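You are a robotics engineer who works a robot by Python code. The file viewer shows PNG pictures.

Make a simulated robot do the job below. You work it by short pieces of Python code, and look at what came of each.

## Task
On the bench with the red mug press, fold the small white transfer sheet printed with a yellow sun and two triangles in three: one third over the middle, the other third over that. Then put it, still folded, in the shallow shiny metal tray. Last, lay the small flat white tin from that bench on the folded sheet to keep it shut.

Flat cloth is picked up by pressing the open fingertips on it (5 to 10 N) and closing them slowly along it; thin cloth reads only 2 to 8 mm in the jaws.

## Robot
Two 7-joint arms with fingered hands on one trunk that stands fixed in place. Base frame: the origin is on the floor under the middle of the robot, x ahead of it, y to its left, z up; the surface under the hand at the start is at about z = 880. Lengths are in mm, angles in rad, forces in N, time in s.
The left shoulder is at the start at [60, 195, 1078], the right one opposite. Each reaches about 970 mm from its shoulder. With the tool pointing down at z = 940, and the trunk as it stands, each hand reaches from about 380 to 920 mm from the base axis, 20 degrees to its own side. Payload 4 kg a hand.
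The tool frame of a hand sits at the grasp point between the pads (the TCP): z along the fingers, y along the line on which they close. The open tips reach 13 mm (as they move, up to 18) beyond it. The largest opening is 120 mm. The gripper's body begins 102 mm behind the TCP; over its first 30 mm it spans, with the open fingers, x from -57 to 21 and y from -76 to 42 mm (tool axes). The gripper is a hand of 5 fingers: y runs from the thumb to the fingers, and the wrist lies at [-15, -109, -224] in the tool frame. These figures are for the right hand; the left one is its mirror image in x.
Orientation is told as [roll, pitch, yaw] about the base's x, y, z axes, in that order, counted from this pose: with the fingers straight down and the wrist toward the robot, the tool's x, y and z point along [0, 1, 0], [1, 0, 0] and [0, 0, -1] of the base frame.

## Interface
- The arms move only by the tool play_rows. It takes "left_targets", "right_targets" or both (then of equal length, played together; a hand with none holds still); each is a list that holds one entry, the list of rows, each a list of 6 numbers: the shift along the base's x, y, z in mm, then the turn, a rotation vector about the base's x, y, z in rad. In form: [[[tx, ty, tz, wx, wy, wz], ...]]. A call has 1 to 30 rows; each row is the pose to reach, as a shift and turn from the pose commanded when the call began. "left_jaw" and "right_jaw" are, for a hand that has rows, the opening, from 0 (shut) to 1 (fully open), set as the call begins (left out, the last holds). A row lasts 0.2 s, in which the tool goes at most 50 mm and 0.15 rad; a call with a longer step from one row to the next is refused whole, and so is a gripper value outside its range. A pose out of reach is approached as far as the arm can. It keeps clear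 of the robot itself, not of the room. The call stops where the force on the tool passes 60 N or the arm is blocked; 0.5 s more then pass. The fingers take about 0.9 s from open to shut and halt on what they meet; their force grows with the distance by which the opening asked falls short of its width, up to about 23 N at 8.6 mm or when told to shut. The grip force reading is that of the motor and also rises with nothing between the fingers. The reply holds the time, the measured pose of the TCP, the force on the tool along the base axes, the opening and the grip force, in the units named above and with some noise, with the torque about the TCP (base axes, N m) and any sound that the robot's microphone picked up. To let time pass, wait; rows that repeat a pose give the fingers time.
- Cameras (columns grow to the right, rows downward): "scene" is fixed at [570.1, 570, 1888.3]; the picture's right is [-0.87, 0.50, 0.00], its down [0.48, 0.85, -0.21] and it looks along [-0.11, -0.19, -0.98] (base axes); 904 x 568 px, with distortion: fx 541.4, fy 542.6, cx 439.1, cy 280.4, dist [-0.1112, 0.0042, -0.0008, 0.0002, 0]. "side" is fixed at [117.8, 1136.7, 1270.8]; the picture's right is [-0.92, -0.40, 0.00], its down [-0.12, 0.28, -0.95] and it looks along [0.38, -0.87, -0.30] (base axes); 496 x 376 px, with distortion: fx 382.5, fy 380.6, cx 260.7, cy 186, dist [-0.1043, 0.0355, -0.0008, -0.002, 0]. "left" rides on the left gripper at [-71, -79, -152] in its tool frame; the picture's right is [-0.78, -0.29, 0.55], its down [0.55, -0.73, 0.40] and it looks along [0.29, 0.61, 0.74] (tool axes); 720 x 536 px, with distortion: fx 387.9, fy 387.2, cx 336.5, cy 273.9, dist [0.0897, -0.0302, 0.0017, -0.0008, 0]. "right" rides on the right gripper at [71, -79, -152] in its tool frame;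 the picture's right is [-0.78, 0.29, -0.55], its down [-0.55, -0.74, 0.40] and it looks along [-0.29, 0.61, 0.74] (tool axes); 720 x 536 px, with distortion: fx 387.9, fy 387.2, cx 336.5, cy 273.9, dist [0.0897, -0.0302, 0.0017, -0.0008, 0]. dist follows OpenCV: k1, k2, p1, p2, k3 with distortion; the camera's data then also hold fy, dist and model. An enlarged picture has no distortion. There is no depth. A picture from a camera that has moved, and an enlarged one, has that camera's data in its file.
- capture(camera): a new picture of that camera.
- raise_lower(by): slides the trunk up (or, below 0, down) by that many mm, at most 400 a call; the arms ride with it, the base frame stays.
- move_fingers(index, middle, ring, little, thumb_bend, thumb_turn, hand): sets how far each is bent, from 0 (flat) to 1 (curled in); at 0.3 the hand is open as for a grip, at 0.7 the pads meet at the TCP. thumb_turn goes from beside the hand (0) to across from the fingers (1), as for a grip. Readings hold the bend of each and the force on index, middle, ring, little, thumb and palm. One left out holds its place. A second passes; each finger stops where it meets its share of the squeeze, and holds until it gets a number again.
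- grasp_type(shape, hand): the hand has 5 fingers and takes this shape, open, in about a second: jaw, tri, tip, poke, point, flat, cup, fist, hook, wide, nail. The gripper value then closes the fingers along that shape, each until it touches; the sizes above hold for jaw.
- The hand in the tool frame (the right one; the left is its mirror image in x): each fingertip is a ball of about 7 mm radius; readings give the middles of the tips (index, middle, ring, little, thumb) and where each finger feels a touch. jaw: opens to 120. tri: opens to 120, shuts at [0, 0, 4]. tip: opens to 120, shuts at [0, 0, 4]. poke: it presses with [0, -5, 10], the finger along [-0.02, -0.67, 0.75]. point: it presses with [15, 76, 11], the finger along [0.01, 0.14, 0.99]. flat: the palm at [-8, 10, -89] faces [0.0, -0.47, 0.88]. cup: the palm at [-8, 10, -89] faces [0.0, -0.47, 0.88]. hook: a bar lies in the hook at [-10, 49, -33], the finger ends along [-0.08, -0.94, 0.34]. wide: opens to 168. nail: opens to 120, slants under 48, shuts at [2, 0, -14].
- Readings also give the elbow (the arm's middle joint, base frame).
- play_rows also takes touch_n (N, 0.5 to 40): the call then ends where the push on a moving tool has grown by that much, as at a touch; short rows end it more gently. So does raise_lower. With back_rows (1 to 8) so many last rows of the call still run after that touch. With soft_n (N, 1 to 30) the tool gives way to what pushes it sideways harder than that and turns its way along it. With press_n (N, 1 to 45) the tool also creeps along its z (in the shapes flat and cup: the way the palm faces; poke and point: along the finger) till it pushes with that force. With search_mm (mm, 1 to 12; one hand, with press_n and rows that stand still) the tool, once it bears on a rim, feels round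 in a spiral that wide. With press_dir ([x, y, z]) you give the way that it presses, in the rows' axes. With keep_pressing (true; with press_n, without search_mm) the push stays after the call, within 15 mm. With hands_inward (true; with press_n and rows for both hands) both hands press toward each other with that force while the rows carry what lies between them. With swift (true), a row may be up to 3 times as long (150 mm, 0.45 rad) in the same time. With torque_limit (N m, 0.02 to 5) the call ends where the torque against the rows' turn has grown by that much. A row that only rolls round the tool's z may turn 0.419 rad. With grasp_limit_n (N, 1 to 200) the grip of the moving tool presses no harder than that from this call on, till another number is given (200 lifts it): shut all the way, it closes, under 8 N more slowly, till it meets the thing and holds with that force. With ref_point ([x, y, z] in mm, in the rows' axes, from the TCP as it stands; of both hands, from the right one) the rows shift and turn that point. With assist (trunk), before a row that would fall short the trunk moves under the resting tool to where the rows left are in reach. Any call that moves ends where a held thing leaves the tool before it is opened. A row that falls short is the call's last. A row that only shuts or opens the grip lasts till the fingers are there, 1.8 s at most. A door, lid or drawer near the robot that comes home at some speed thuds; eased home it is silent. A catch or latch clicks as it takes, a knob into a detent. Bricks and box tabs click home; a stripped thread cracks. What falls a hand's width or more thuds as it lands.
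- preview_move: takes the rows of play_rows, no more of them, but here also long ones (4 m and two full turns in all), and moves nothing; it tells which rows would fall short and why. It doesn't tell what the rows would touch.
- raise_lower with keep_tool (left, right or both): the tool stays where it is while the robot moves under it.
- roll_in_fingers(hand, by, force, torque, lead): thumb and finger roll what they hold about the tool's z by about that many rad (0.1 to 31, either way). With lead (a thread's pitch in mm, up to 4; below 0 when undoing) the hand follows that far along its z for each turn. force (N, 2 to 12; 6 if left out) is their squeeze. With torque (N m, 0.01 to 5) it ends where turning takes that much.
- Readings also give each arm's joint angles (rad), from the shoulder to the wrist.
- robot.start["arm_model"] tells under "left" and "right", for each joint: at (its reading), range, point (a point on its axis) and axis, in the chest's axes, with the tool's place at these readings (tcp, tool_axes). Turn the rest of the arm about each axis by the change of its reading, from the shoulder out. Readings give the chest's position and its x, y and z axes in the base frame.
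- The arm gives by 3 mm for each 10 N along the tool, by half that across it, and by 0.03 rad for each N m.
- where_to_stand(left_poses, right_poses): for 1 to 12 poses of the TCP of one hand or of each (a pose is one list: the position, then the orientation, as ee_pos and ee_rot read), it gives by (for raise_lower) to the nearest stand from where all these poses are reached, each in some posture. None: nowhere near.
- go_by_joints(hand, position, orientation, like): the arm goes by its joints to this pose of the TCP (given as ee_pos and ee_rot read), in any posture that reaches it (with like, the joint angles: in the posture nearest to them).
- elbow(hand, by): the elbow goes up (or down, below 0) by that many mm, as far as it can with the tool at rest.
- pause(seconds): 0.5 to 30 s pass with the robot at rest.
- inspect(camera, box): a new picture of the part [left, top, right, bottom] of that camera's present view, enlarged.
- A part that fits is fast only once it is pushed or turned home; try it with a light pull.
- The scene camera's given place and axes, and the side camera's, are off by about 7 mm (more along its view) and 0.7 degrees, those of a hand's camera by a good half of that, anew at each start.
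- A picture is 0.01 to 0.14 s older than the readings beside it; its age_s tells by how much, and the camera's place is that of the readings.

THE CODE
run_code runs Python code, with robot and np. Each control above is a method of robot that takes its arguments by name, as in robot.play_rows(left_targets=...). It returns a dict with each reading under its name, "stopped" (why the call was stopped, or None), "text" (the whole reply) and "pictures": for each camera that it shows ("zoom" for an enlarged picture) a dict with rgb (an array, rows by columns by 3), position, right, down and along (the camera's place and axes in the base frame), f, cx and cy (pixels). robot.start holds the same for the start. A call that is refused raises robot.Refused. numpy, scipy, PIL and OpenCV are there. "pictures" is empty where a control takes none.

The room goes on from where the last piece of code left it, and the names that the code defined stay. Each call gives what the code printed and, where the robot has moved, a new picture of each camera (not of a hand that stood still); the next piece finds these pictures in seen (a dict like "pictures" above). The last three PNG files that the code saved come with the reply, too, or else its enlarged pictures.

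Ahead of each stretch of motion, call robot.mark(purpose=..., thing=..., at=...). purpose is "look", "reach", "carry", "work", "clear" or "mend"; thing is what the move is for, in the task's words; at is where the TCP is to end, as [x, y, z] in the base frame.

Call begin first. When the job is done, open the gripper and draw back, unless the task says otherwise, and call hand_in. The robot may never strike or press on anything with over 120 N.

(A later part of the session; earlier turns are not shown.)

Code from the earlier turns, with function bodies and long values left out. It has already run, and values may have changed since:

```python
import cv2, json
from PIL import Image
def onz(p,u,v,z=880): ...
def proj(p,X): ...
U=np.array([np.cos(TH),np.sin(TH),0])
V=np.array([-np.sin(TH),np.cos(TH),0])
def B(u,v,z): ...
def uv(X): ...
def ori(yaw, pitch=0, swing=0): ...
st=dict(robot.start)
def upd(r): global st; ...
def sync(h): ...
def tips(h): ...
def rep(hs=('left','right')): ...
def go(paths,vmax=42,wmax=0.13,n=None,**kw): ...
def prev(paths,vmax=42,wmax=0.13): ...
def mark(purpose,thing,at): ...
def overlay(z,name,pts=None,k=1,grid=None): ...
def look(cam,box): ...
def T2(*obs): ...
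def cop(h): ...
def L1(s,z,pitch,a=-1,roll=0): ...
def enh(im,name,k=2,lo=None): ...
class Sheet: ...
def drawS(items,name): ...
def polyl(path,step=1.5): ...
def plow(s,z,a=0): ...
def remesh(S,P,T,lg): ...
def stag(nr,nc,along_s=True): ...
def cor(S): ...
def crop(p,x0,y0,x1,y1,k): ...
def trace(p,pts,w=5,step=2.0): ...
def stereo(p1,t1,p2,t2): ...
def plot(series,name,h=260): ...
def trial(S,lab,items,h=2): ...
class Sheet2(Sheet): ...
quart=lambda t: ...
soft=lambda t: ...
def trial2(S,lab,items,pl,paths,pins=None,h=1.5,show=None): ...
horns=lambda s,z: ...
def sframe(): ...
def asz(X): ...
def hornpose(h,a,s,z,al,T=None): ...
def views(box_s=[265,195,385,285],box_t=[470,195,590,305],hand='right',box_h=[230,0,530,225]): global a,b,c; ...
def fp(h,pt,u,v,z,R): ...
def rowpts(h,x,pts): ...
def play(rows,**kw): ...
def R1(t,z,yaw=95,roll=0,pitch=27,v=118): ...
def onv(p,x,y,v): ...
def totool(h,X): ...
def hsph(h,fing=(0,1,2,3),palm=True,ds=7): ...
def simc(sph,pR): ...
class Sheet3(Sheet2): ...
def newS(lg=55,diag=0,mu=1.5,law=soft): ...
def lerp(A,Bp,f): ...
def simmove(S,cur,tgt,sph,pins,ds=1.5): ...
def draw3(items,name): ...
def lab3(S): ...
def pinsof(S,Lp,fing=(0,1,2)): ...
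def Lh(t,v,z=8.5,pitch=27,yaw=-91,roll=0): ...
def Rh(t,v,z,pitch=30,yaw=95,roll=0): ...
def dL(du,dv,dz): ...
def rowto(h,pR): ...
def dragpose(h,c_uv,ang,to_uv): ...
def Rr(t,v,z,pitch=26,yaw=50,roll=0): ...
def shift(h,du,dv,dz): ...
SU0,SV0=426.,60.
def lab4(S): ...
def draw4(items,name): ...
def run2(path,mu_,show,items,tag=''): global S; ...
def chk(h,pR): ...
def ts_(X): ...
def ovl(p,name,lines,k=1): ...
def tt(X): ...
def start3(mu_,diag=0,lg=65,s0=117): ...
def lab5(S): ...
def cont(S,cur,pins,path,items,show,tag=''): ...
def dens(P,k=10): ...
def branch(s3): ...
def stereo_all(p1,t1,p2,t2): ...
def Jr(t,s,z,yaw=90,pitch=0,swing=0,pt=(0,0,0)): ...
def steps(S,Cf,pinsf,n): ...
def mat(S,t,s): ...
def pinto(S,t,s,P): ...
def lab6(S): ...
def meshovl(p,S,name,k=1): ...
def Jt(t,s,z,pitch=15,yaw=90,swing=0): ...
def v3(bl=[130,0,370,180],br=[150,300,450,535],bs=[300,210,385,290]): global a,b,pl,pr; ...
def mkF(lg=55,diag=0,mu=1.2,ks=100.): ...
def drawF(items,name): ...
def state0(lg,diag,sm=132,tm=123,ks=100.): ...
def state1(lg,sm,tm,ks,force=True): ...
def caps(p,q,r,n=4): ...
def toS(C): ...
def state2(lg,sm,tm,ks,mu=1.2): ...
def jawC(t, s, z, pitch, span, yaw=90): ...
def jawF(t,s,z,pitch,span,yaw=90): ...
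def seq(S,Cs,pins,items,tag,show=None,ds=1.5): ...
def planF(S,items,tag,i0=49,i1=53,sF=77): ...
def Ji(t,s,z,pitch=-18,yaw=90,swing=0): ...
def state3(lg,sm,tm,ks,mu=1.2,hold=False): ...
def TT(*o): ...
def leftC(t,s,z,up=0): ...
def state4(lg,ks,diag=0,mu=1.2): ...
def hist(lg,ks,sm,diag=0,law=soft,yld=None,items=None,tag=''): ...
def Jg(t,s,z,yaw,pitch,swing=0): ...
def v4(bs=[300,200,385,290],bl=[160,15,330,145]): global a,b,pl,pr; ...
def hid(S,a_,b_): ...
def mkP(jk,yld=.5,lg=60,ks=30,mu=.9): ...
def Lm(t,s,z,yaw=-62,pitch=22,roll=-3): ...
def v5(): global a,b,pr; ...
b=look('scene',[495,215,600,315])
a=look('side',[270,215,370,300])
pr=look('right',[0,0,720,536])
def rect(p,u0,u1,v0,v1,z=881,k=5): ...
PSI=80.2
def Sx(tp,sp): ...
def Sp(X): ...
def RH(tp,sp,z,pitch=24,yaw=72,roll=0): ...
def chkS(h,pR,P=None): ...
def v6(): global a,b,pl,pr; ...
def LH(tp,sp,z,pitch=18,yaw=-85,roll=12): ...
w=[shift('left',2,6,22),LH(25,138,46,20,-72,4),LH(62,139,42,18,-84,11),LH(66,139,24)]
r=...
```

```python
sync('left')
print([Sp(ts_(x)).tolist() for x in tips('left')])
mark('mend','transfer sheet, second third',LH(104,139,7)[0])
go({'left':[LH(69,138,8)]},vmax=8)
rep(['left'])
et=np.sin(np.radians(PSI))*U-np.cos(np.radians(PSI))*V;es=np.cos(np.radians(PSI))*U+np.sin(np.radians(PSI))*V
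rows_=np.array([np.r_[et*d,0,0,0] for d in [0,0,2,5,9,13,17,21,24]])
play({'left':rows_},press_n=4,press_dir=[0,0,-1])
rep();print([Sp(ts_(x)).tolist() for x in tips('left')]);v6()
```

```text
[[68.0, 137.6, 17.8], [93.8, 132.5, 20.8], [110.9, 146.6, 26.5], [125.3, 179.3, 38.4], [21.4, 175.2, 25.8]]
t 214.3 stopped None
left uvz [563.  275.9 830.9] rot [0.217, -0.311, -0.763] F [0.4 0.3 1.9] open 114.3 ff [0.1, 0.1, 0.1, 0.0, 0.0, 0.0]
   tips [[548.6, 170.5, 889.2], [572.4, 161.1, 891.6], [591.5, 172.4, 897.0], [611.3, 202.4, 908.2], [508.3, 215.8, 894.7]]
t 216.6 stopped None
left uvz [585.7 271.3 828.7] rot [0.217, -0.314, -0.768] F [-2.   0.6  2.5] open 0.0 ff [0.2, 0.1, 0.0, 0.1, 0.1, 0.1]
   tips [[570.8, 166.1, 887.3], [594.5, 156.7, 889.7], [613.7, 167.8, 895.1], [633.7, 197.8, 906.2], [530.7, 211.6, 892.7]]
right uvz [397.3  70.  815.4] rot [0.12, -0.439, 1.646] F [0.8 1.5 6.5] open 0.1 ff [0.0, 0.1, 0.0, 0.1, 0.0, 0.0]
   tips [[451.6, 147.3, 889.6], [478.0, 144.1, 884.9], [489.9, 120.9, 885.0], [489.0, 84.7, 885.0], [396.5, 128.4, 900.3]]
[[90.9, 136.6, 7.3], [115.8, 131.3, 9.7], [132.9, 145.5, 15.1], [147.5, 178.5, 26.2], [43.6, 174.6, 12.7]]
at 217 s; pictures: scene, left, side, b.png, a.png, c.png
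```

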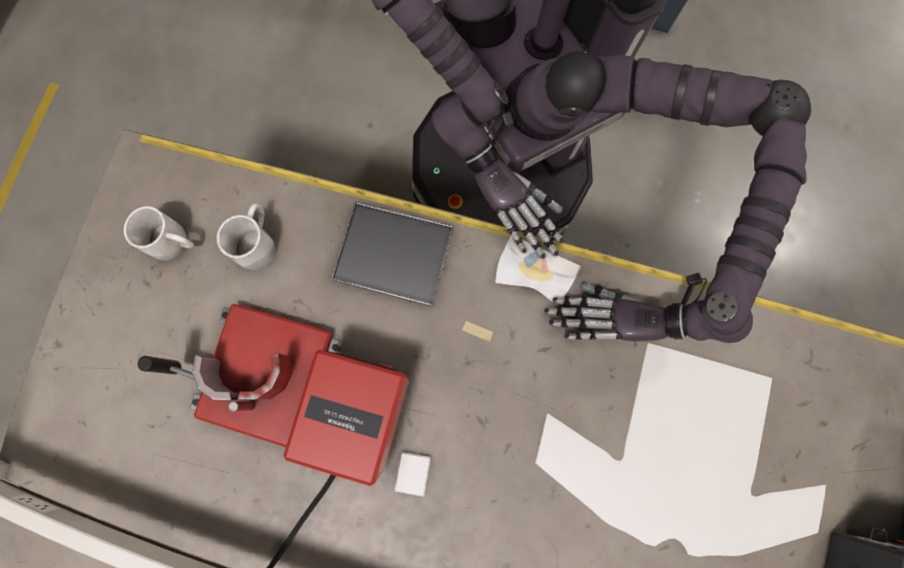

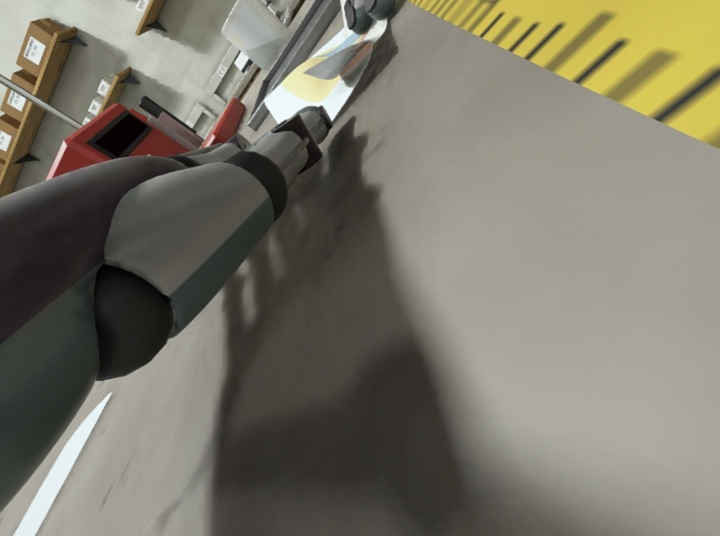

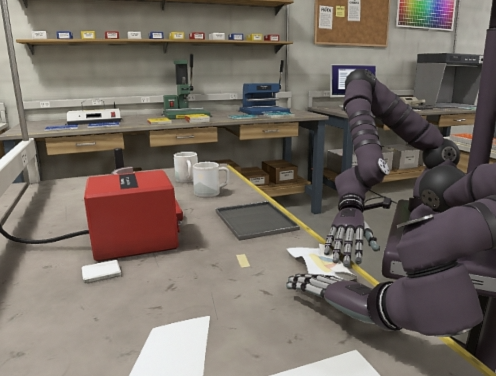

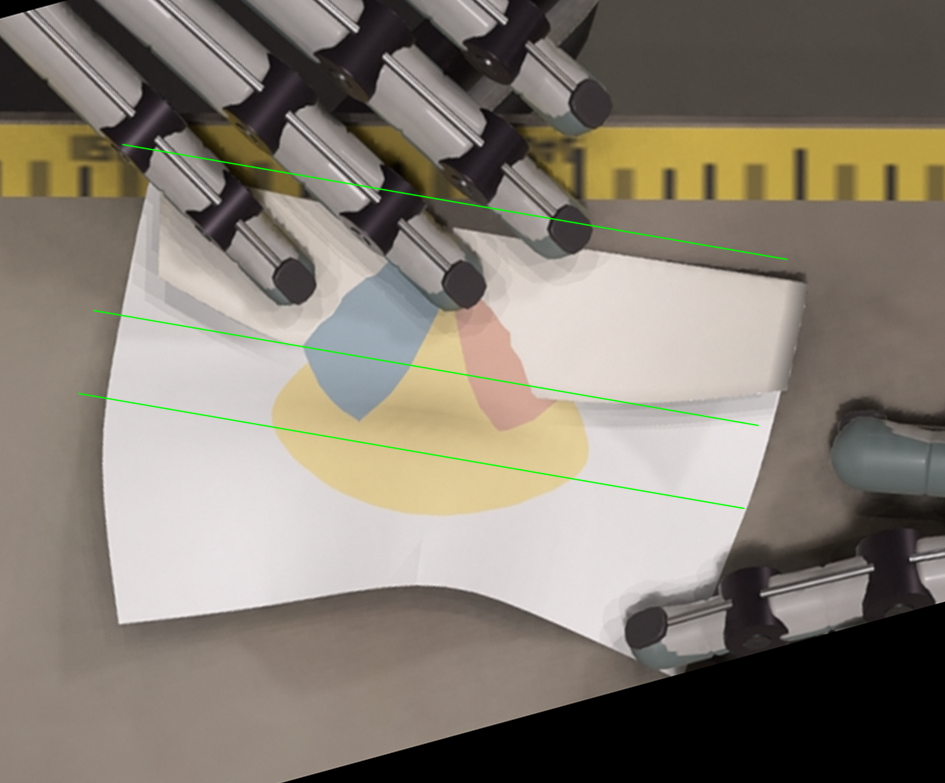

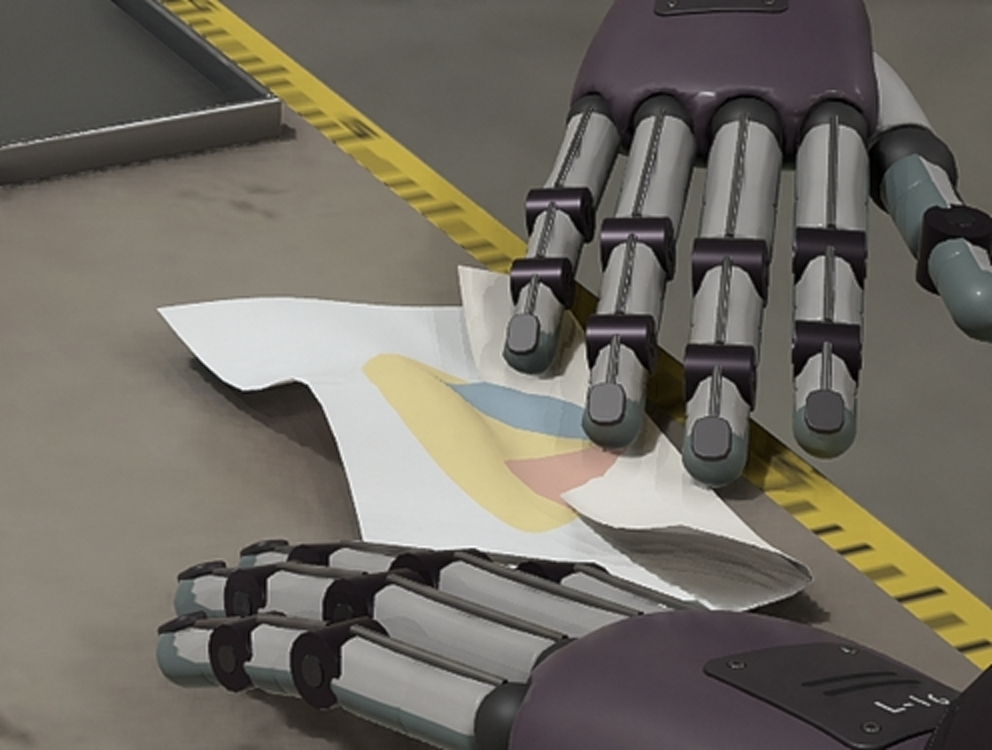

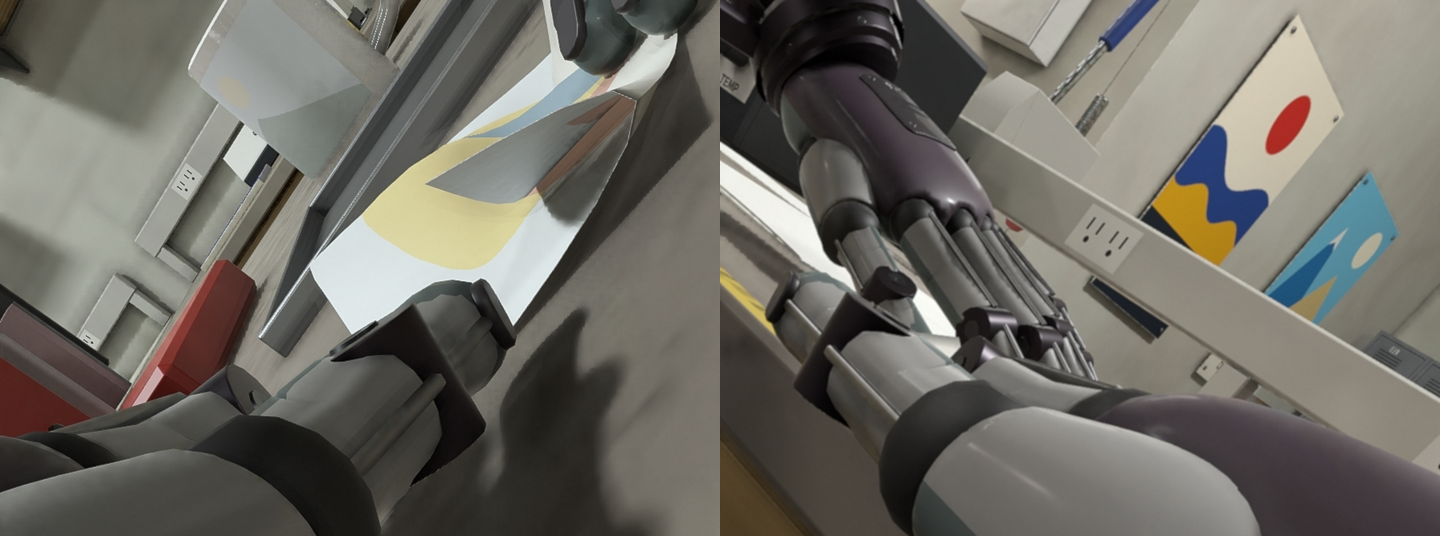

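```python
print('notch',TT((b,*proj(b,B(426+585/4.5,20+420/4.5,881))[0]),(a,303/2,380/2)))
print('far right',TT((b,*proj(b,B(426+624/4.5,20+119/4.5,881))[0]),(a,158/2,308/2)))
mark('mend','transfer sheet, second third',LH(84,80,30)[0])
sync('left')
go({'left':[LH(92,136,24),LH(90,108,42,18,-92,12),LH(86,84,42,18,-98,12)]},vmax=22)
rep();print([Sp(ts_(x)).tolist() for x in tips('left')]);v6()
```

```text
notch ([135.6, 50.7, 25.9], [0.4, 0.4])
far right ([140.8, -13.9, 13.5], [0.8, 0.8])
t 218.3 stopped None
left uvz [596.7 216.1 863.8] rot [0.223, -0.3, -0.991] F [-0.8  0.7 -0.2] open 0.0 ff [0.0, 0.1, 0.1, 0.0, 0.1, 0.0]
   tips [[558.9, 116.7, 919.5], [579.6, 101.6, 923.2], [600.7, 108.1, 928.9], [626.7, 132.9, 940.5], [529.4, 169.1, 926.7]]
right uvz [397.6  69.7 815.7] rot [0.118, -0.447, 1.645] F [0.7 0.6 8.3] open 0.1 ff [0.1, 0.0, 0.0, 0.0, 0.0, 0.0]
   tips [[451.6, 146.5, 890.7], [478.0, 143.3, 886.1], [487.7, 122.9, 885.6], [489.5, 82.9, 885.6], [396.4, 127.6, 900.9]]
[[87.6, 85.9, 39.5], [110.5, 74.5, 43.2], [130.2, 84.5, 48.9], [151.6, 113.4, 60.5], [49.6, 132.5, 46.7]]
at 218 s; pictures: scene, left, side, b.png, a.png, c.png
```

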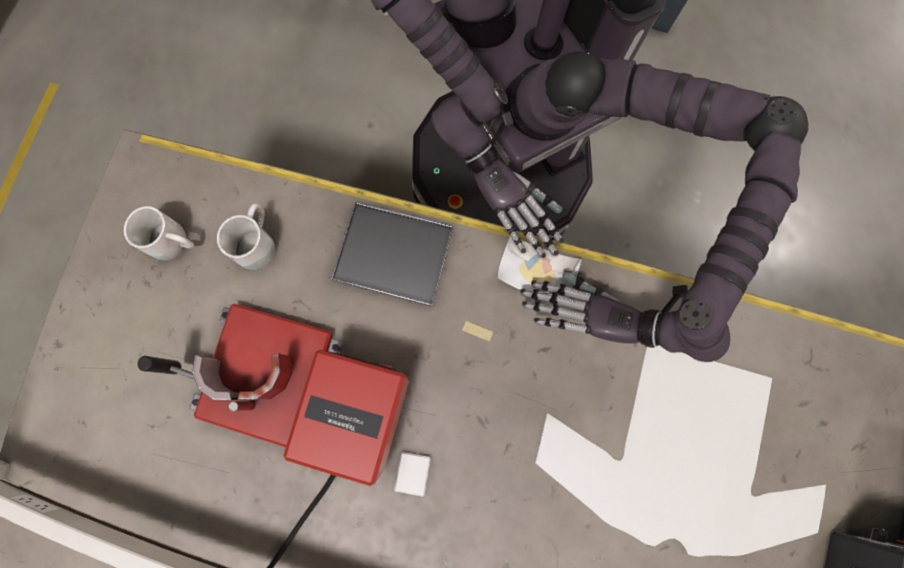

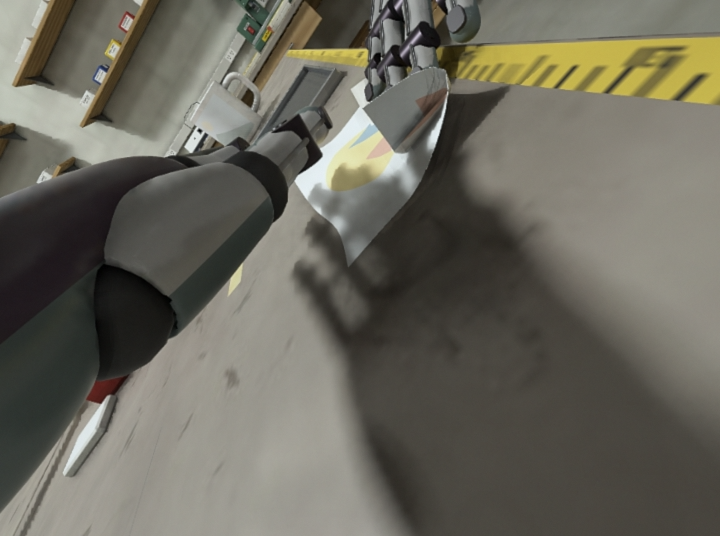

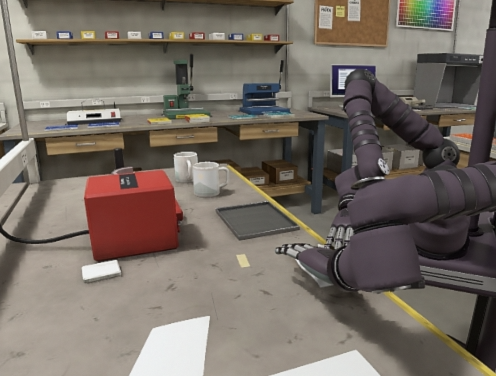

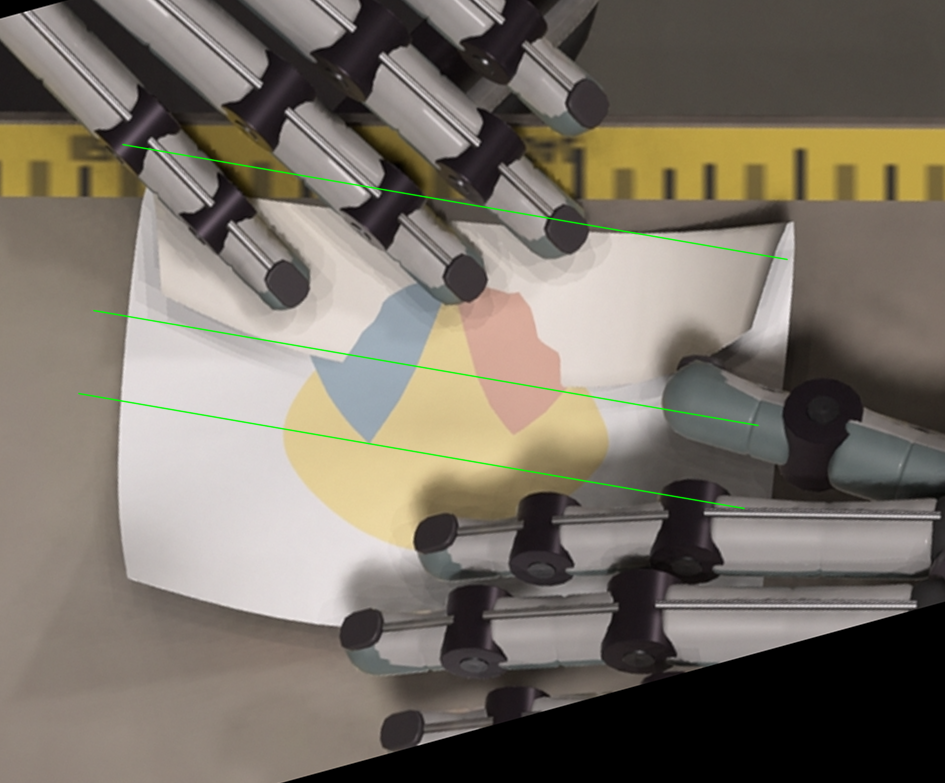

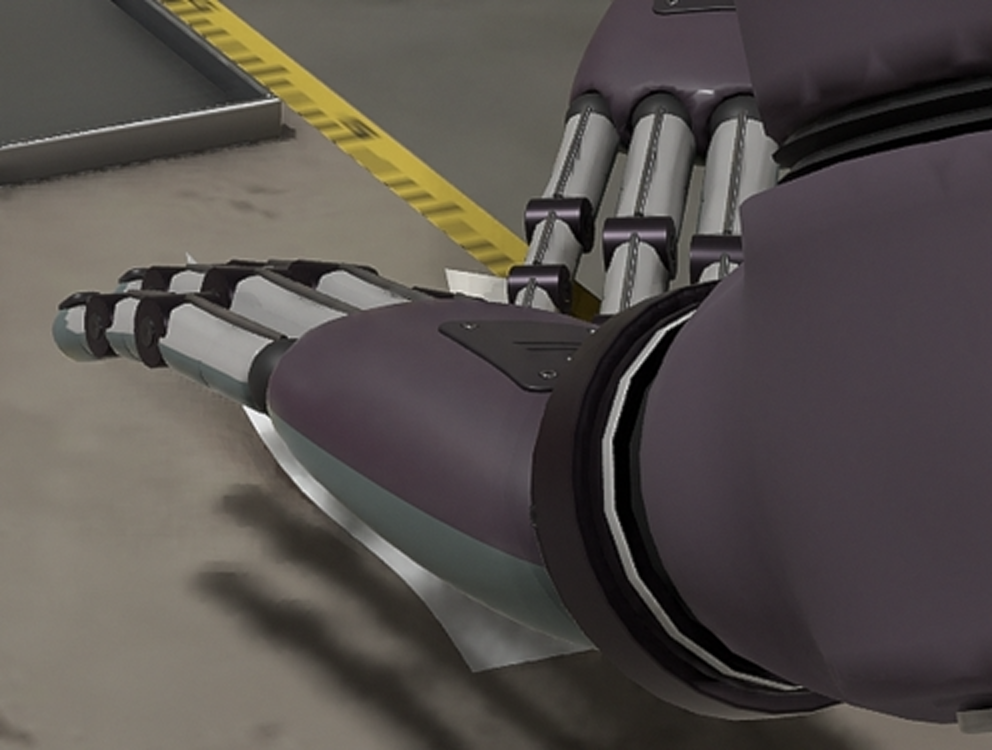

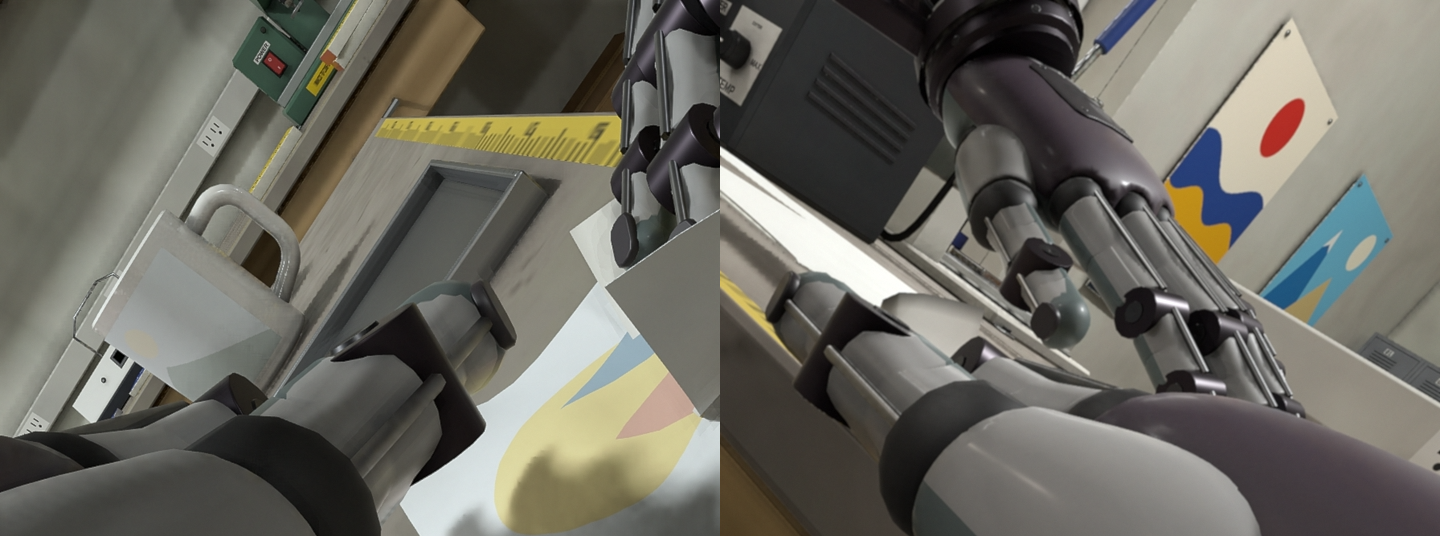

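```python
pl=look('left',[260,40,500,290]);overlay(pl,'c.png',k=1.6,pts=[])
overlay(b,'b.png',k=1.5,pts=[])
```

```text
at 218 s; pictures: c.png, b.png
```

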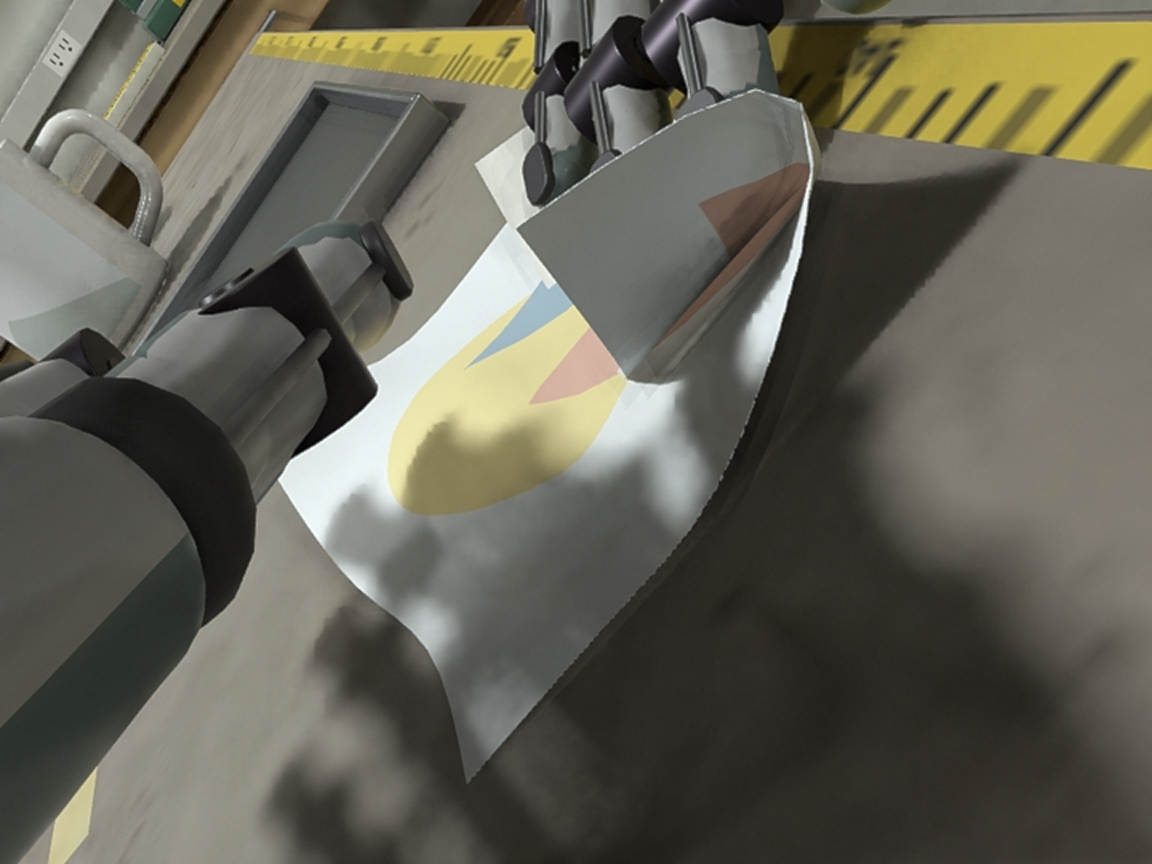

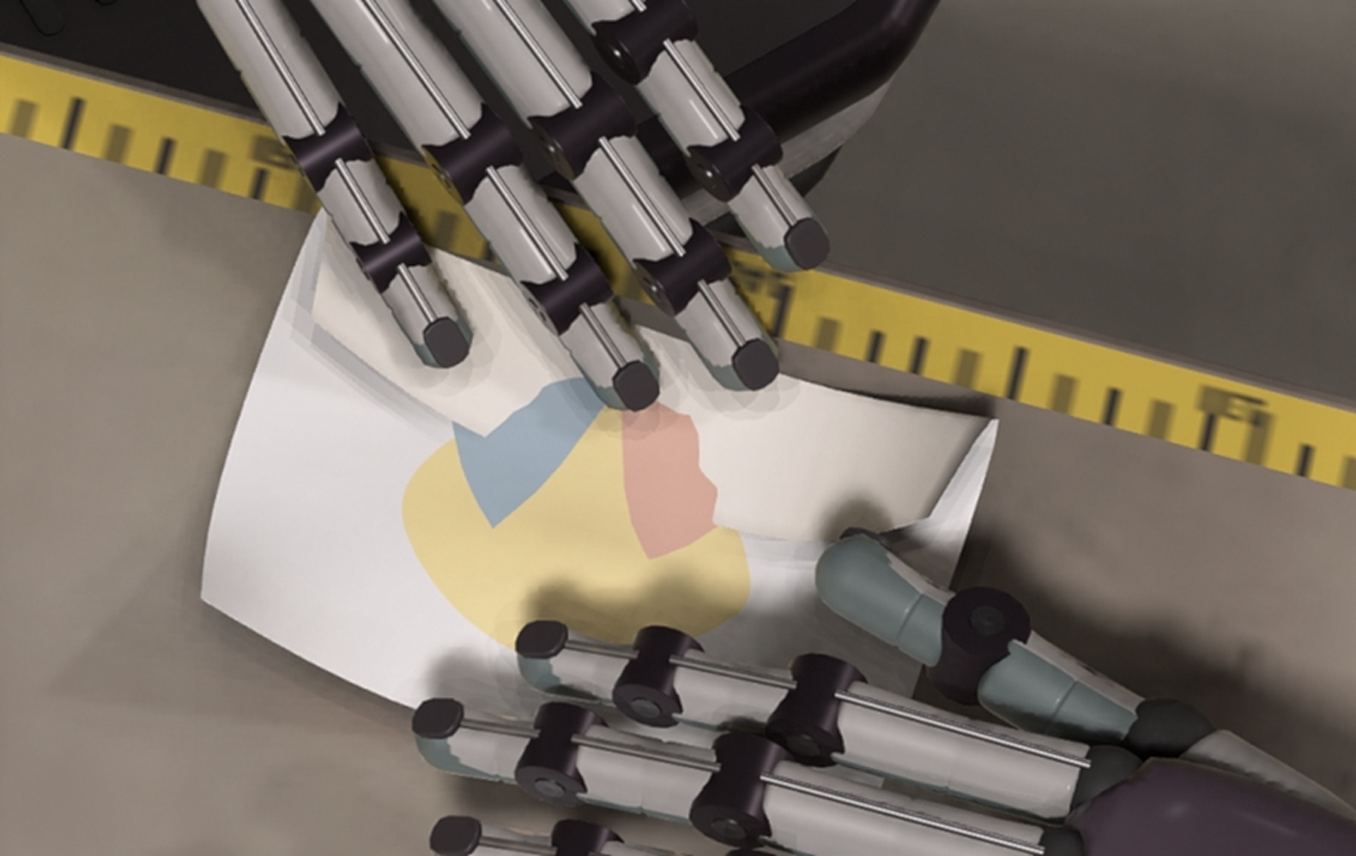

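```python
print('flap1 left corner',TT((b,928/1.5,517/1.5),(pl,517/1.6,229/1.6)))
print('left V',TT((b,996/1.5,421/1.5),(pl,798/1.6,101/1.6)))
print('flap1 right corner',TT((b,309/1.5,318/1.5),(pl,475/1.6,163/1.6)),TT((b,309/1.5,318/1.5),(a,445/2,270/2)))
print('far right',TT((b,201/1.5,598/1.5),(a,187/2,254/2)))
print('far left',TT((pl,468/1.6,782/1.6),(a,472/2,671/2)))
print('blue apex',TT((b,493/1.5,526/1.5),(pl,468/1.6,368/1.6)),'red apex',TT((b,649/1.5,559/1.5),(pl,527/1.6,405/1.6)))
```

```text
flap1 left corner ([83.3, 119.9, 38.9], [1.1, 1.1])
left V ([55.8, 131.5, 25.6], [1.8, 1.8])
flap1 right corner ([69.9, -5.3, 18.4], [0.8, 0.8]) ([68.8, -4.8, 14.6], [0.8, 0.8])
far right ([134.1, -12.6, 27.0], [0.7, 0.7])
far left ([138.5, 132.7, 3.1], [0.5, 0.5])
blue apex ([99.9, 41.2, 8.8], [0.4, 0.4]) red apex ([97.9, 73.3, 7.5], [0.4, 0.4])
at 218 s; pictures: none, as the robot has not moved
```

```python
E_=[(517,229),(600,165),(680,118),(755,90),(798,101),(812,150),(808,220),(795,290),(773,350),(748,425),(720,482),(690,530),(620,610),(540,700),(468,782)]
S_=[119.9,123,126,129,131.5,133,133.5,133.5,133.5,133,133,133,133,132.8,132.7]
P_=np.array([ts_(onv(pl,x/1.6,y/1.6,60+s_)) for (x,y),s_ in zip(E_,S_)]);print(np.c_[P_,np.r_[0,np.cumsum(np.linalg.norm(np.diff(P_,axis=0),axis=1))].round(1)])
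print(uv(np.array(pl['position'])))
for x,y in [(412,627),(350,580),(280,485),(440,670)]:
    print([ts_(uv(onz(pl,x/1.6,y/1.6,880+z))).tolist() for z in (5,15,25)])
b2=look('scene',[520,260,590,330]);overlay(b2,'b.png',k=1.5,pts=[])
```

```text
[[ 82.2 119.9  39.2   0. ]
 [ 71.4 123.   36.8  11.5]
 [ 62.6 126.   33.6  21.3]
 [ 55.8 129.   29.8  29.7]
 [ 54.1 131.5  26.   34.5]
 [ 56.7 133.   21.8  39.7]
 [ 62.  133.5  17.1  46.8]
 [ 68.  133.5  12.8  54.2]
 [ 74.2 133.5  10.1  60.9]
 [ 82.1 133.    6.   69.8]
 [ 89.1 133.    3.9  77.2]
 [ 95.7 133.    2.8  83.8]
 [108.6 133.    3.1  96.8]
 [123.8 132.8   3.4 112. ]
 [138.3 132.7   3.6 126.5]]
[520.4 347.2 966.5]
[[134.7, 87.2, 5.0], [129.8, 111.8, 15.0], [124.8, 136.3, 25.0]]
[[141.7, 49.5, 5.0], [135.9, 78.7, 15.0], [130.1, 107.8, 25.0]]
[[148.8, -32.2, 5.0], [142.2, 7.0, 15.0], [135.5, 46.2, 25.0]]
[[133.8, 106.1, 5.0], [129.0, 128.3, 15.0], [124.1, 150.6, 25.0]]
at 218 s; pictures: b.png
```

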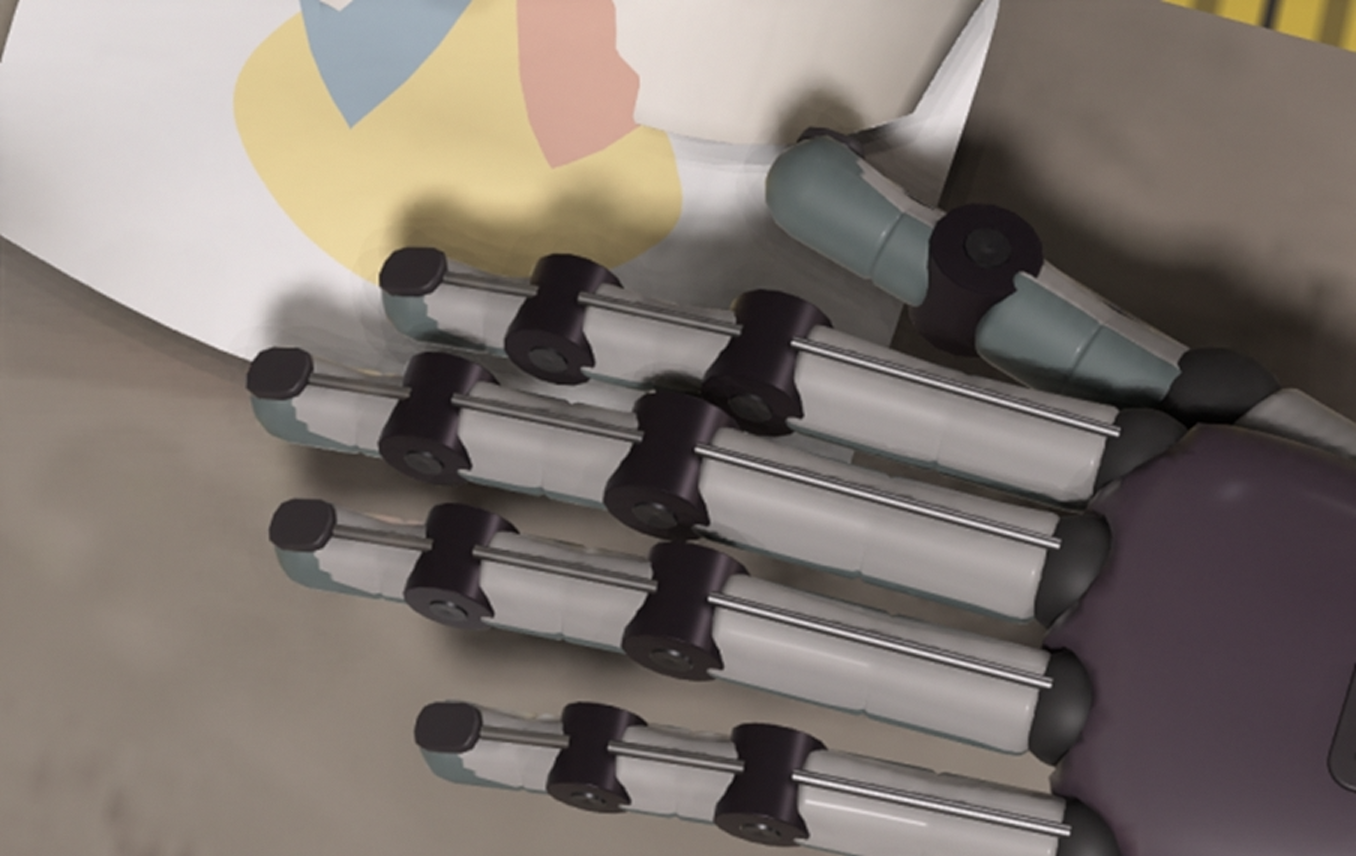

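```python
mark('mend','transfer sheet, second third',LH(101,141,7)[0])
play({'right':np.zeros((1,6))},press_n=12,press_dir=[0,0,-1],keep_pressing=True)
go({'left':[LH(80,135,34,18,-90,12),LH(71,149,20,17,-87,11),LH(71,149,10,17,-87,11)]},vmax=25)
rep(['left'])
d_=et*30-es*7
rows_=np.array([np.r_[d_*f,0,0,0] for f in [0,0,0,.05,.15,.3,.45,.6,.75,.9,1]])
play({'left':rows_},press_n=6,press_dir=[0,0,-1])
rep();print([Sp(ts_(x)).tolist() for x in tips('left')])
def v6(bl=[160,10,400,190]):
    global a,b,pr,pl
    b=look('scene',[495,215,605,325]);a=look('side',[275,215,370,295]);pr=look('right',[330,0,640,230]);pl=look('left',bl)
    im=rect(b,436,616,20,230,k=4.5).copy()
    for tp in (0,37.5,56.25,112.5):
        P=np.array([Sx(tp,0),Sx(tp,150)]);cv2.polylines(im,[np.round(np.c_[(P[:,1]+40),P[:,0]-10]*4.5).astype(np.int32)],False,(0,255,0),1,cv2.LINE_AA)
    Image.fromarray(im).save('b.png');overlay(a,'a.png',k=2,pts=[]);overlay(pl,'c.png',k=1.3,pts=[])
v6([220,0,440,165])
```

```text
t 220.9 stopped None
left uvz [567.9 288.4 831.2] rot [0.204, -0.286, -0.787] F [-0.1  0.3  1.1] open 0.0 ff [0.1, 0.0, 0.0, 0.1, 0.0, 0.0]
   tips [[551.7, 181.9, 887.4], [574.8, 171.9, 888.9], [594.4, 182.4, 894.4], [615.2, 211.7, 906.0], [512.4, 228.2, 894.2]]
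t 223.6 stopped None
left uvz [595.2 275.2 828.5] rot [0.204, -0.302, -0.8] F [-4.1 -0.6  5.9] open 0.0 ff [0.6, 0.0, 0.1, 0.1, 0.1, 0.1]
   tips [[575.5, 169.4, 886.1], [600.1, 158.9, 887.6], [620.3, 170.0, 893.4], [641.5, 199.1, 904.5], [538.9, 216.8, 892.5]]
right uvz [398.9  70.3 814.1] rot [0.107, -0.457, 1.649] F [ 2.3  1.  11.8] open 0.1 ff [0.1, 0.1, 0.1, 0.0, 0.0, 0.1]
   tips [[452.0, 147.0, 889.9], [478.1, 142.8, 887.3], [489.7, 120.9, 885.7], [490.0, 83.4, 885.9], [396.6, 128.1, 899.3]]
[[95.0, 140.6, 6.1], [121.0, 134.5, 7.6], [139.0, 148.8, 13.4], [154.9, 181.1, 24.5], [50.8, 181.1, 12.5]]
at 224 s; pictures: scene, left, side, b.png, a.png, c.png
```

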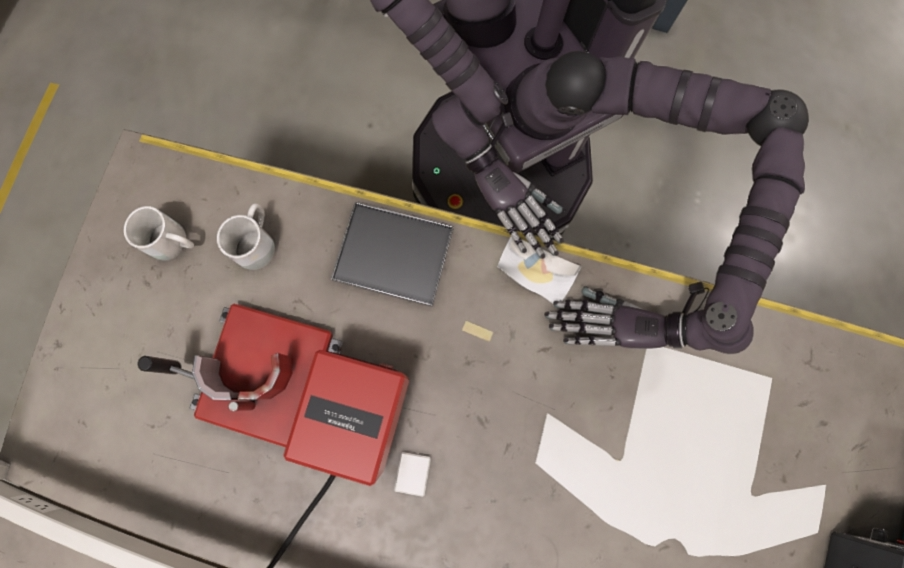

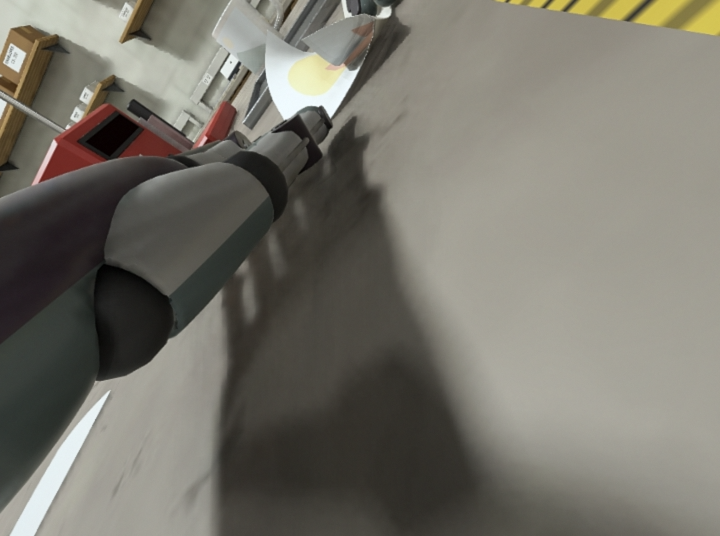

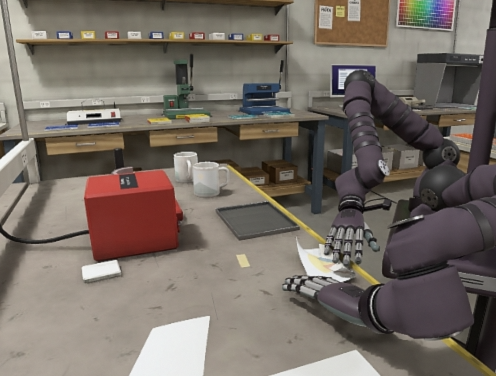

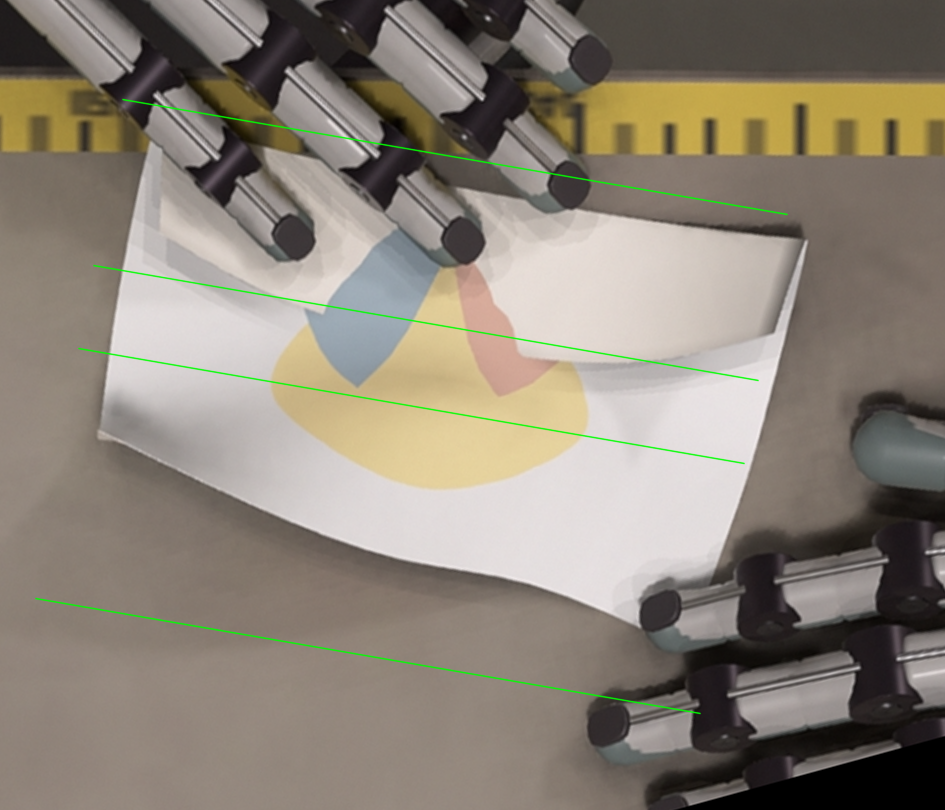

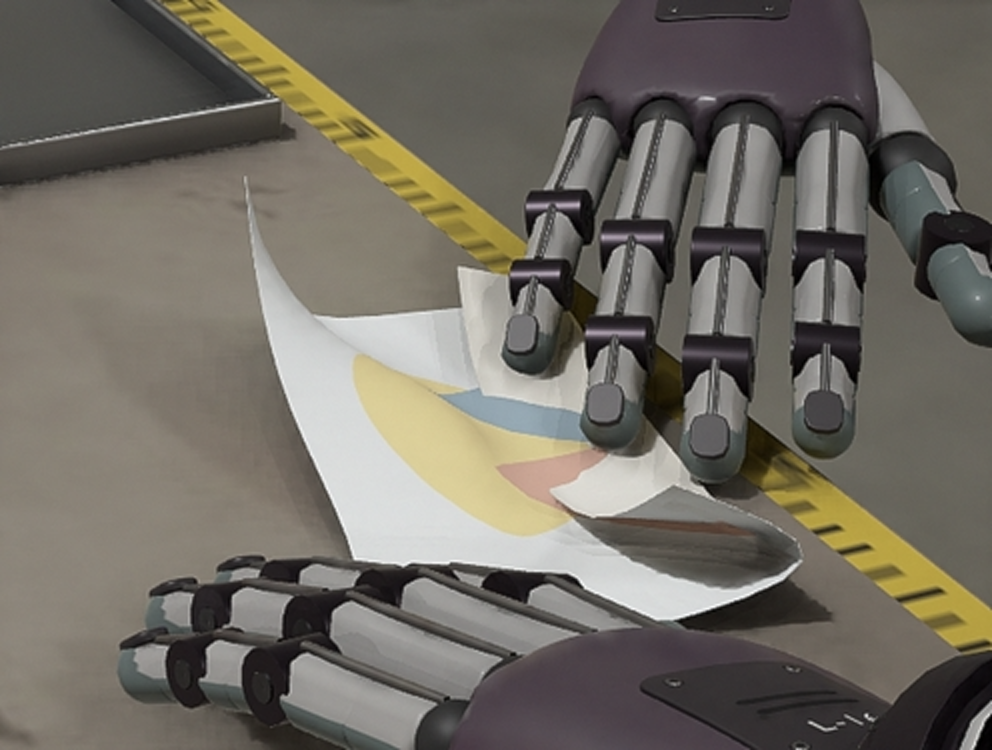

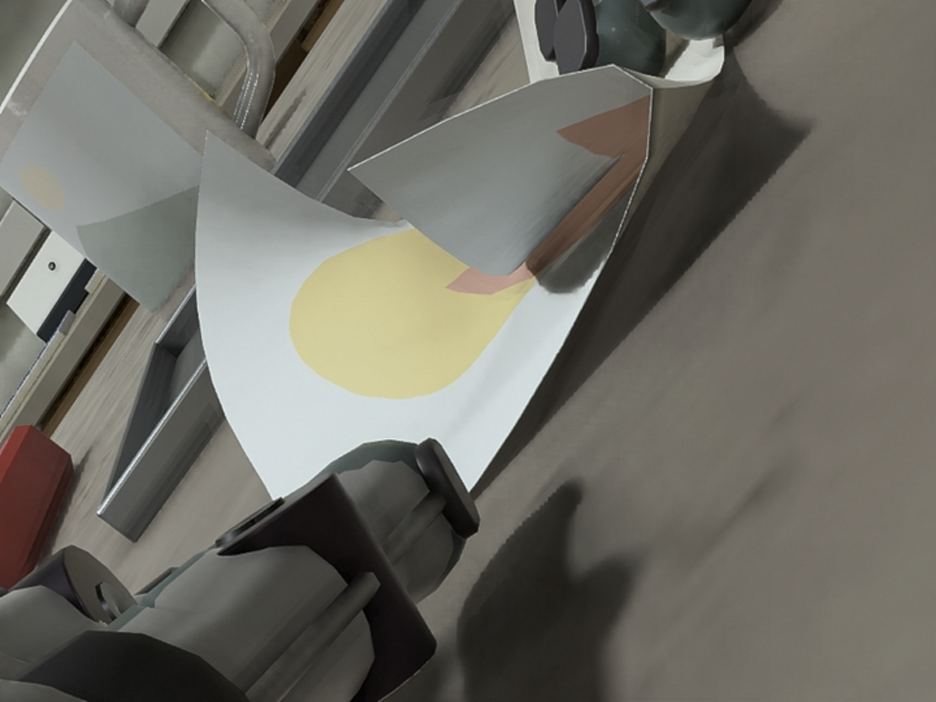

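```python
def JL(tp,sp,z,yaw=-100,pitch=0,swing=0,pt=(0,0,0)):
    t,s_=Sx(tp,sp);return fp('left',pt,SU0+t,SV0+s_,880+z,ori(yaw,pitch,swing))
JT=np.array([[-6,67,5],[11,67,5],[27,68,0],[43,69,-18],[0,-67,1.]])
q=JL(140,72,75,-115,0,-15);print(chkS('left',q),chkS('left',q,JT))
sync('left')
w=[shift('left',-3,0,30),q]
prev({'left':w})
mark('reach','transfer sheet, second third',q[0])
r=go({'left':w},vmax=38)
if r['stopped']: r=go({'left':[q]},vmax=38)
upd(robot.grasp_type(shape='jaw',hand='left'))
rep();print(st['left_fingertips'])
v6([130,200,560,520])
```

```text
[[105, -40, 103], [121, -56, 91], [145, -52, 91], [177, -35, 99], [141, 33, 169], [202, 30, 155], [132, 155, 240], [238, 158, 287]] [[115, 9, 71], [131, 5, 67], [147, 0, 68], [166, -6, 81], [157, 136, 74], [141, 33, 169], [202, 30, 155], [132, 155, 240], [238, 158, 287]]
9 every row is in reach
left fingertips at the last pose, as now bent (base frame): [[400.0, 385.0, 979.0], [424.0, 383.0, 966.0], [442.0, 400.0, 965.0], [458.0, 432.0, 975.0], [363.0, 416.0, 1014.0]]
t 228.0 stopped None
left uvz [610.9  96.7 950.9] rot [-0.258, 0.025, -1.221] F [-0.7  0.1  0.5] open 113.8 ff [0.0, 0.0, 0.1, 0.0, 0.0, 0.0]
   tips [[575.0, 36.5, 946.6], [590.5, 28.6, 940.9], [604.8, 17.2, 943.5], [623.6, 14.5, 954.8], [624.6, 154.8, 952.3]]
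right uvz [398.5  68.7 814.2] rot [0.114, -0.454, 1.649] F [-0.8 -1.1  9.3] open 0.1 ff [0.0, 0.0, 0.2, 0.0, 0.0, 0.0]
   tips [[451.8, 145.5, 889.8], [477.9, 141.3, 887.0], [490.4, 119.9, 886.3], [490.1, 81.9, 890.5], [396.6, 126.4, 899.5]]
[[-6.2, 69.8, 4.3], [12.0, 70.5, 5.4], [28.5, 74.8, -1.8], [43.3, 69.0, -17.2], [-11.7, -58.5, 3.2]]
at 228 s; pictures: scene, left, side, b.png, a.png, c.png
```

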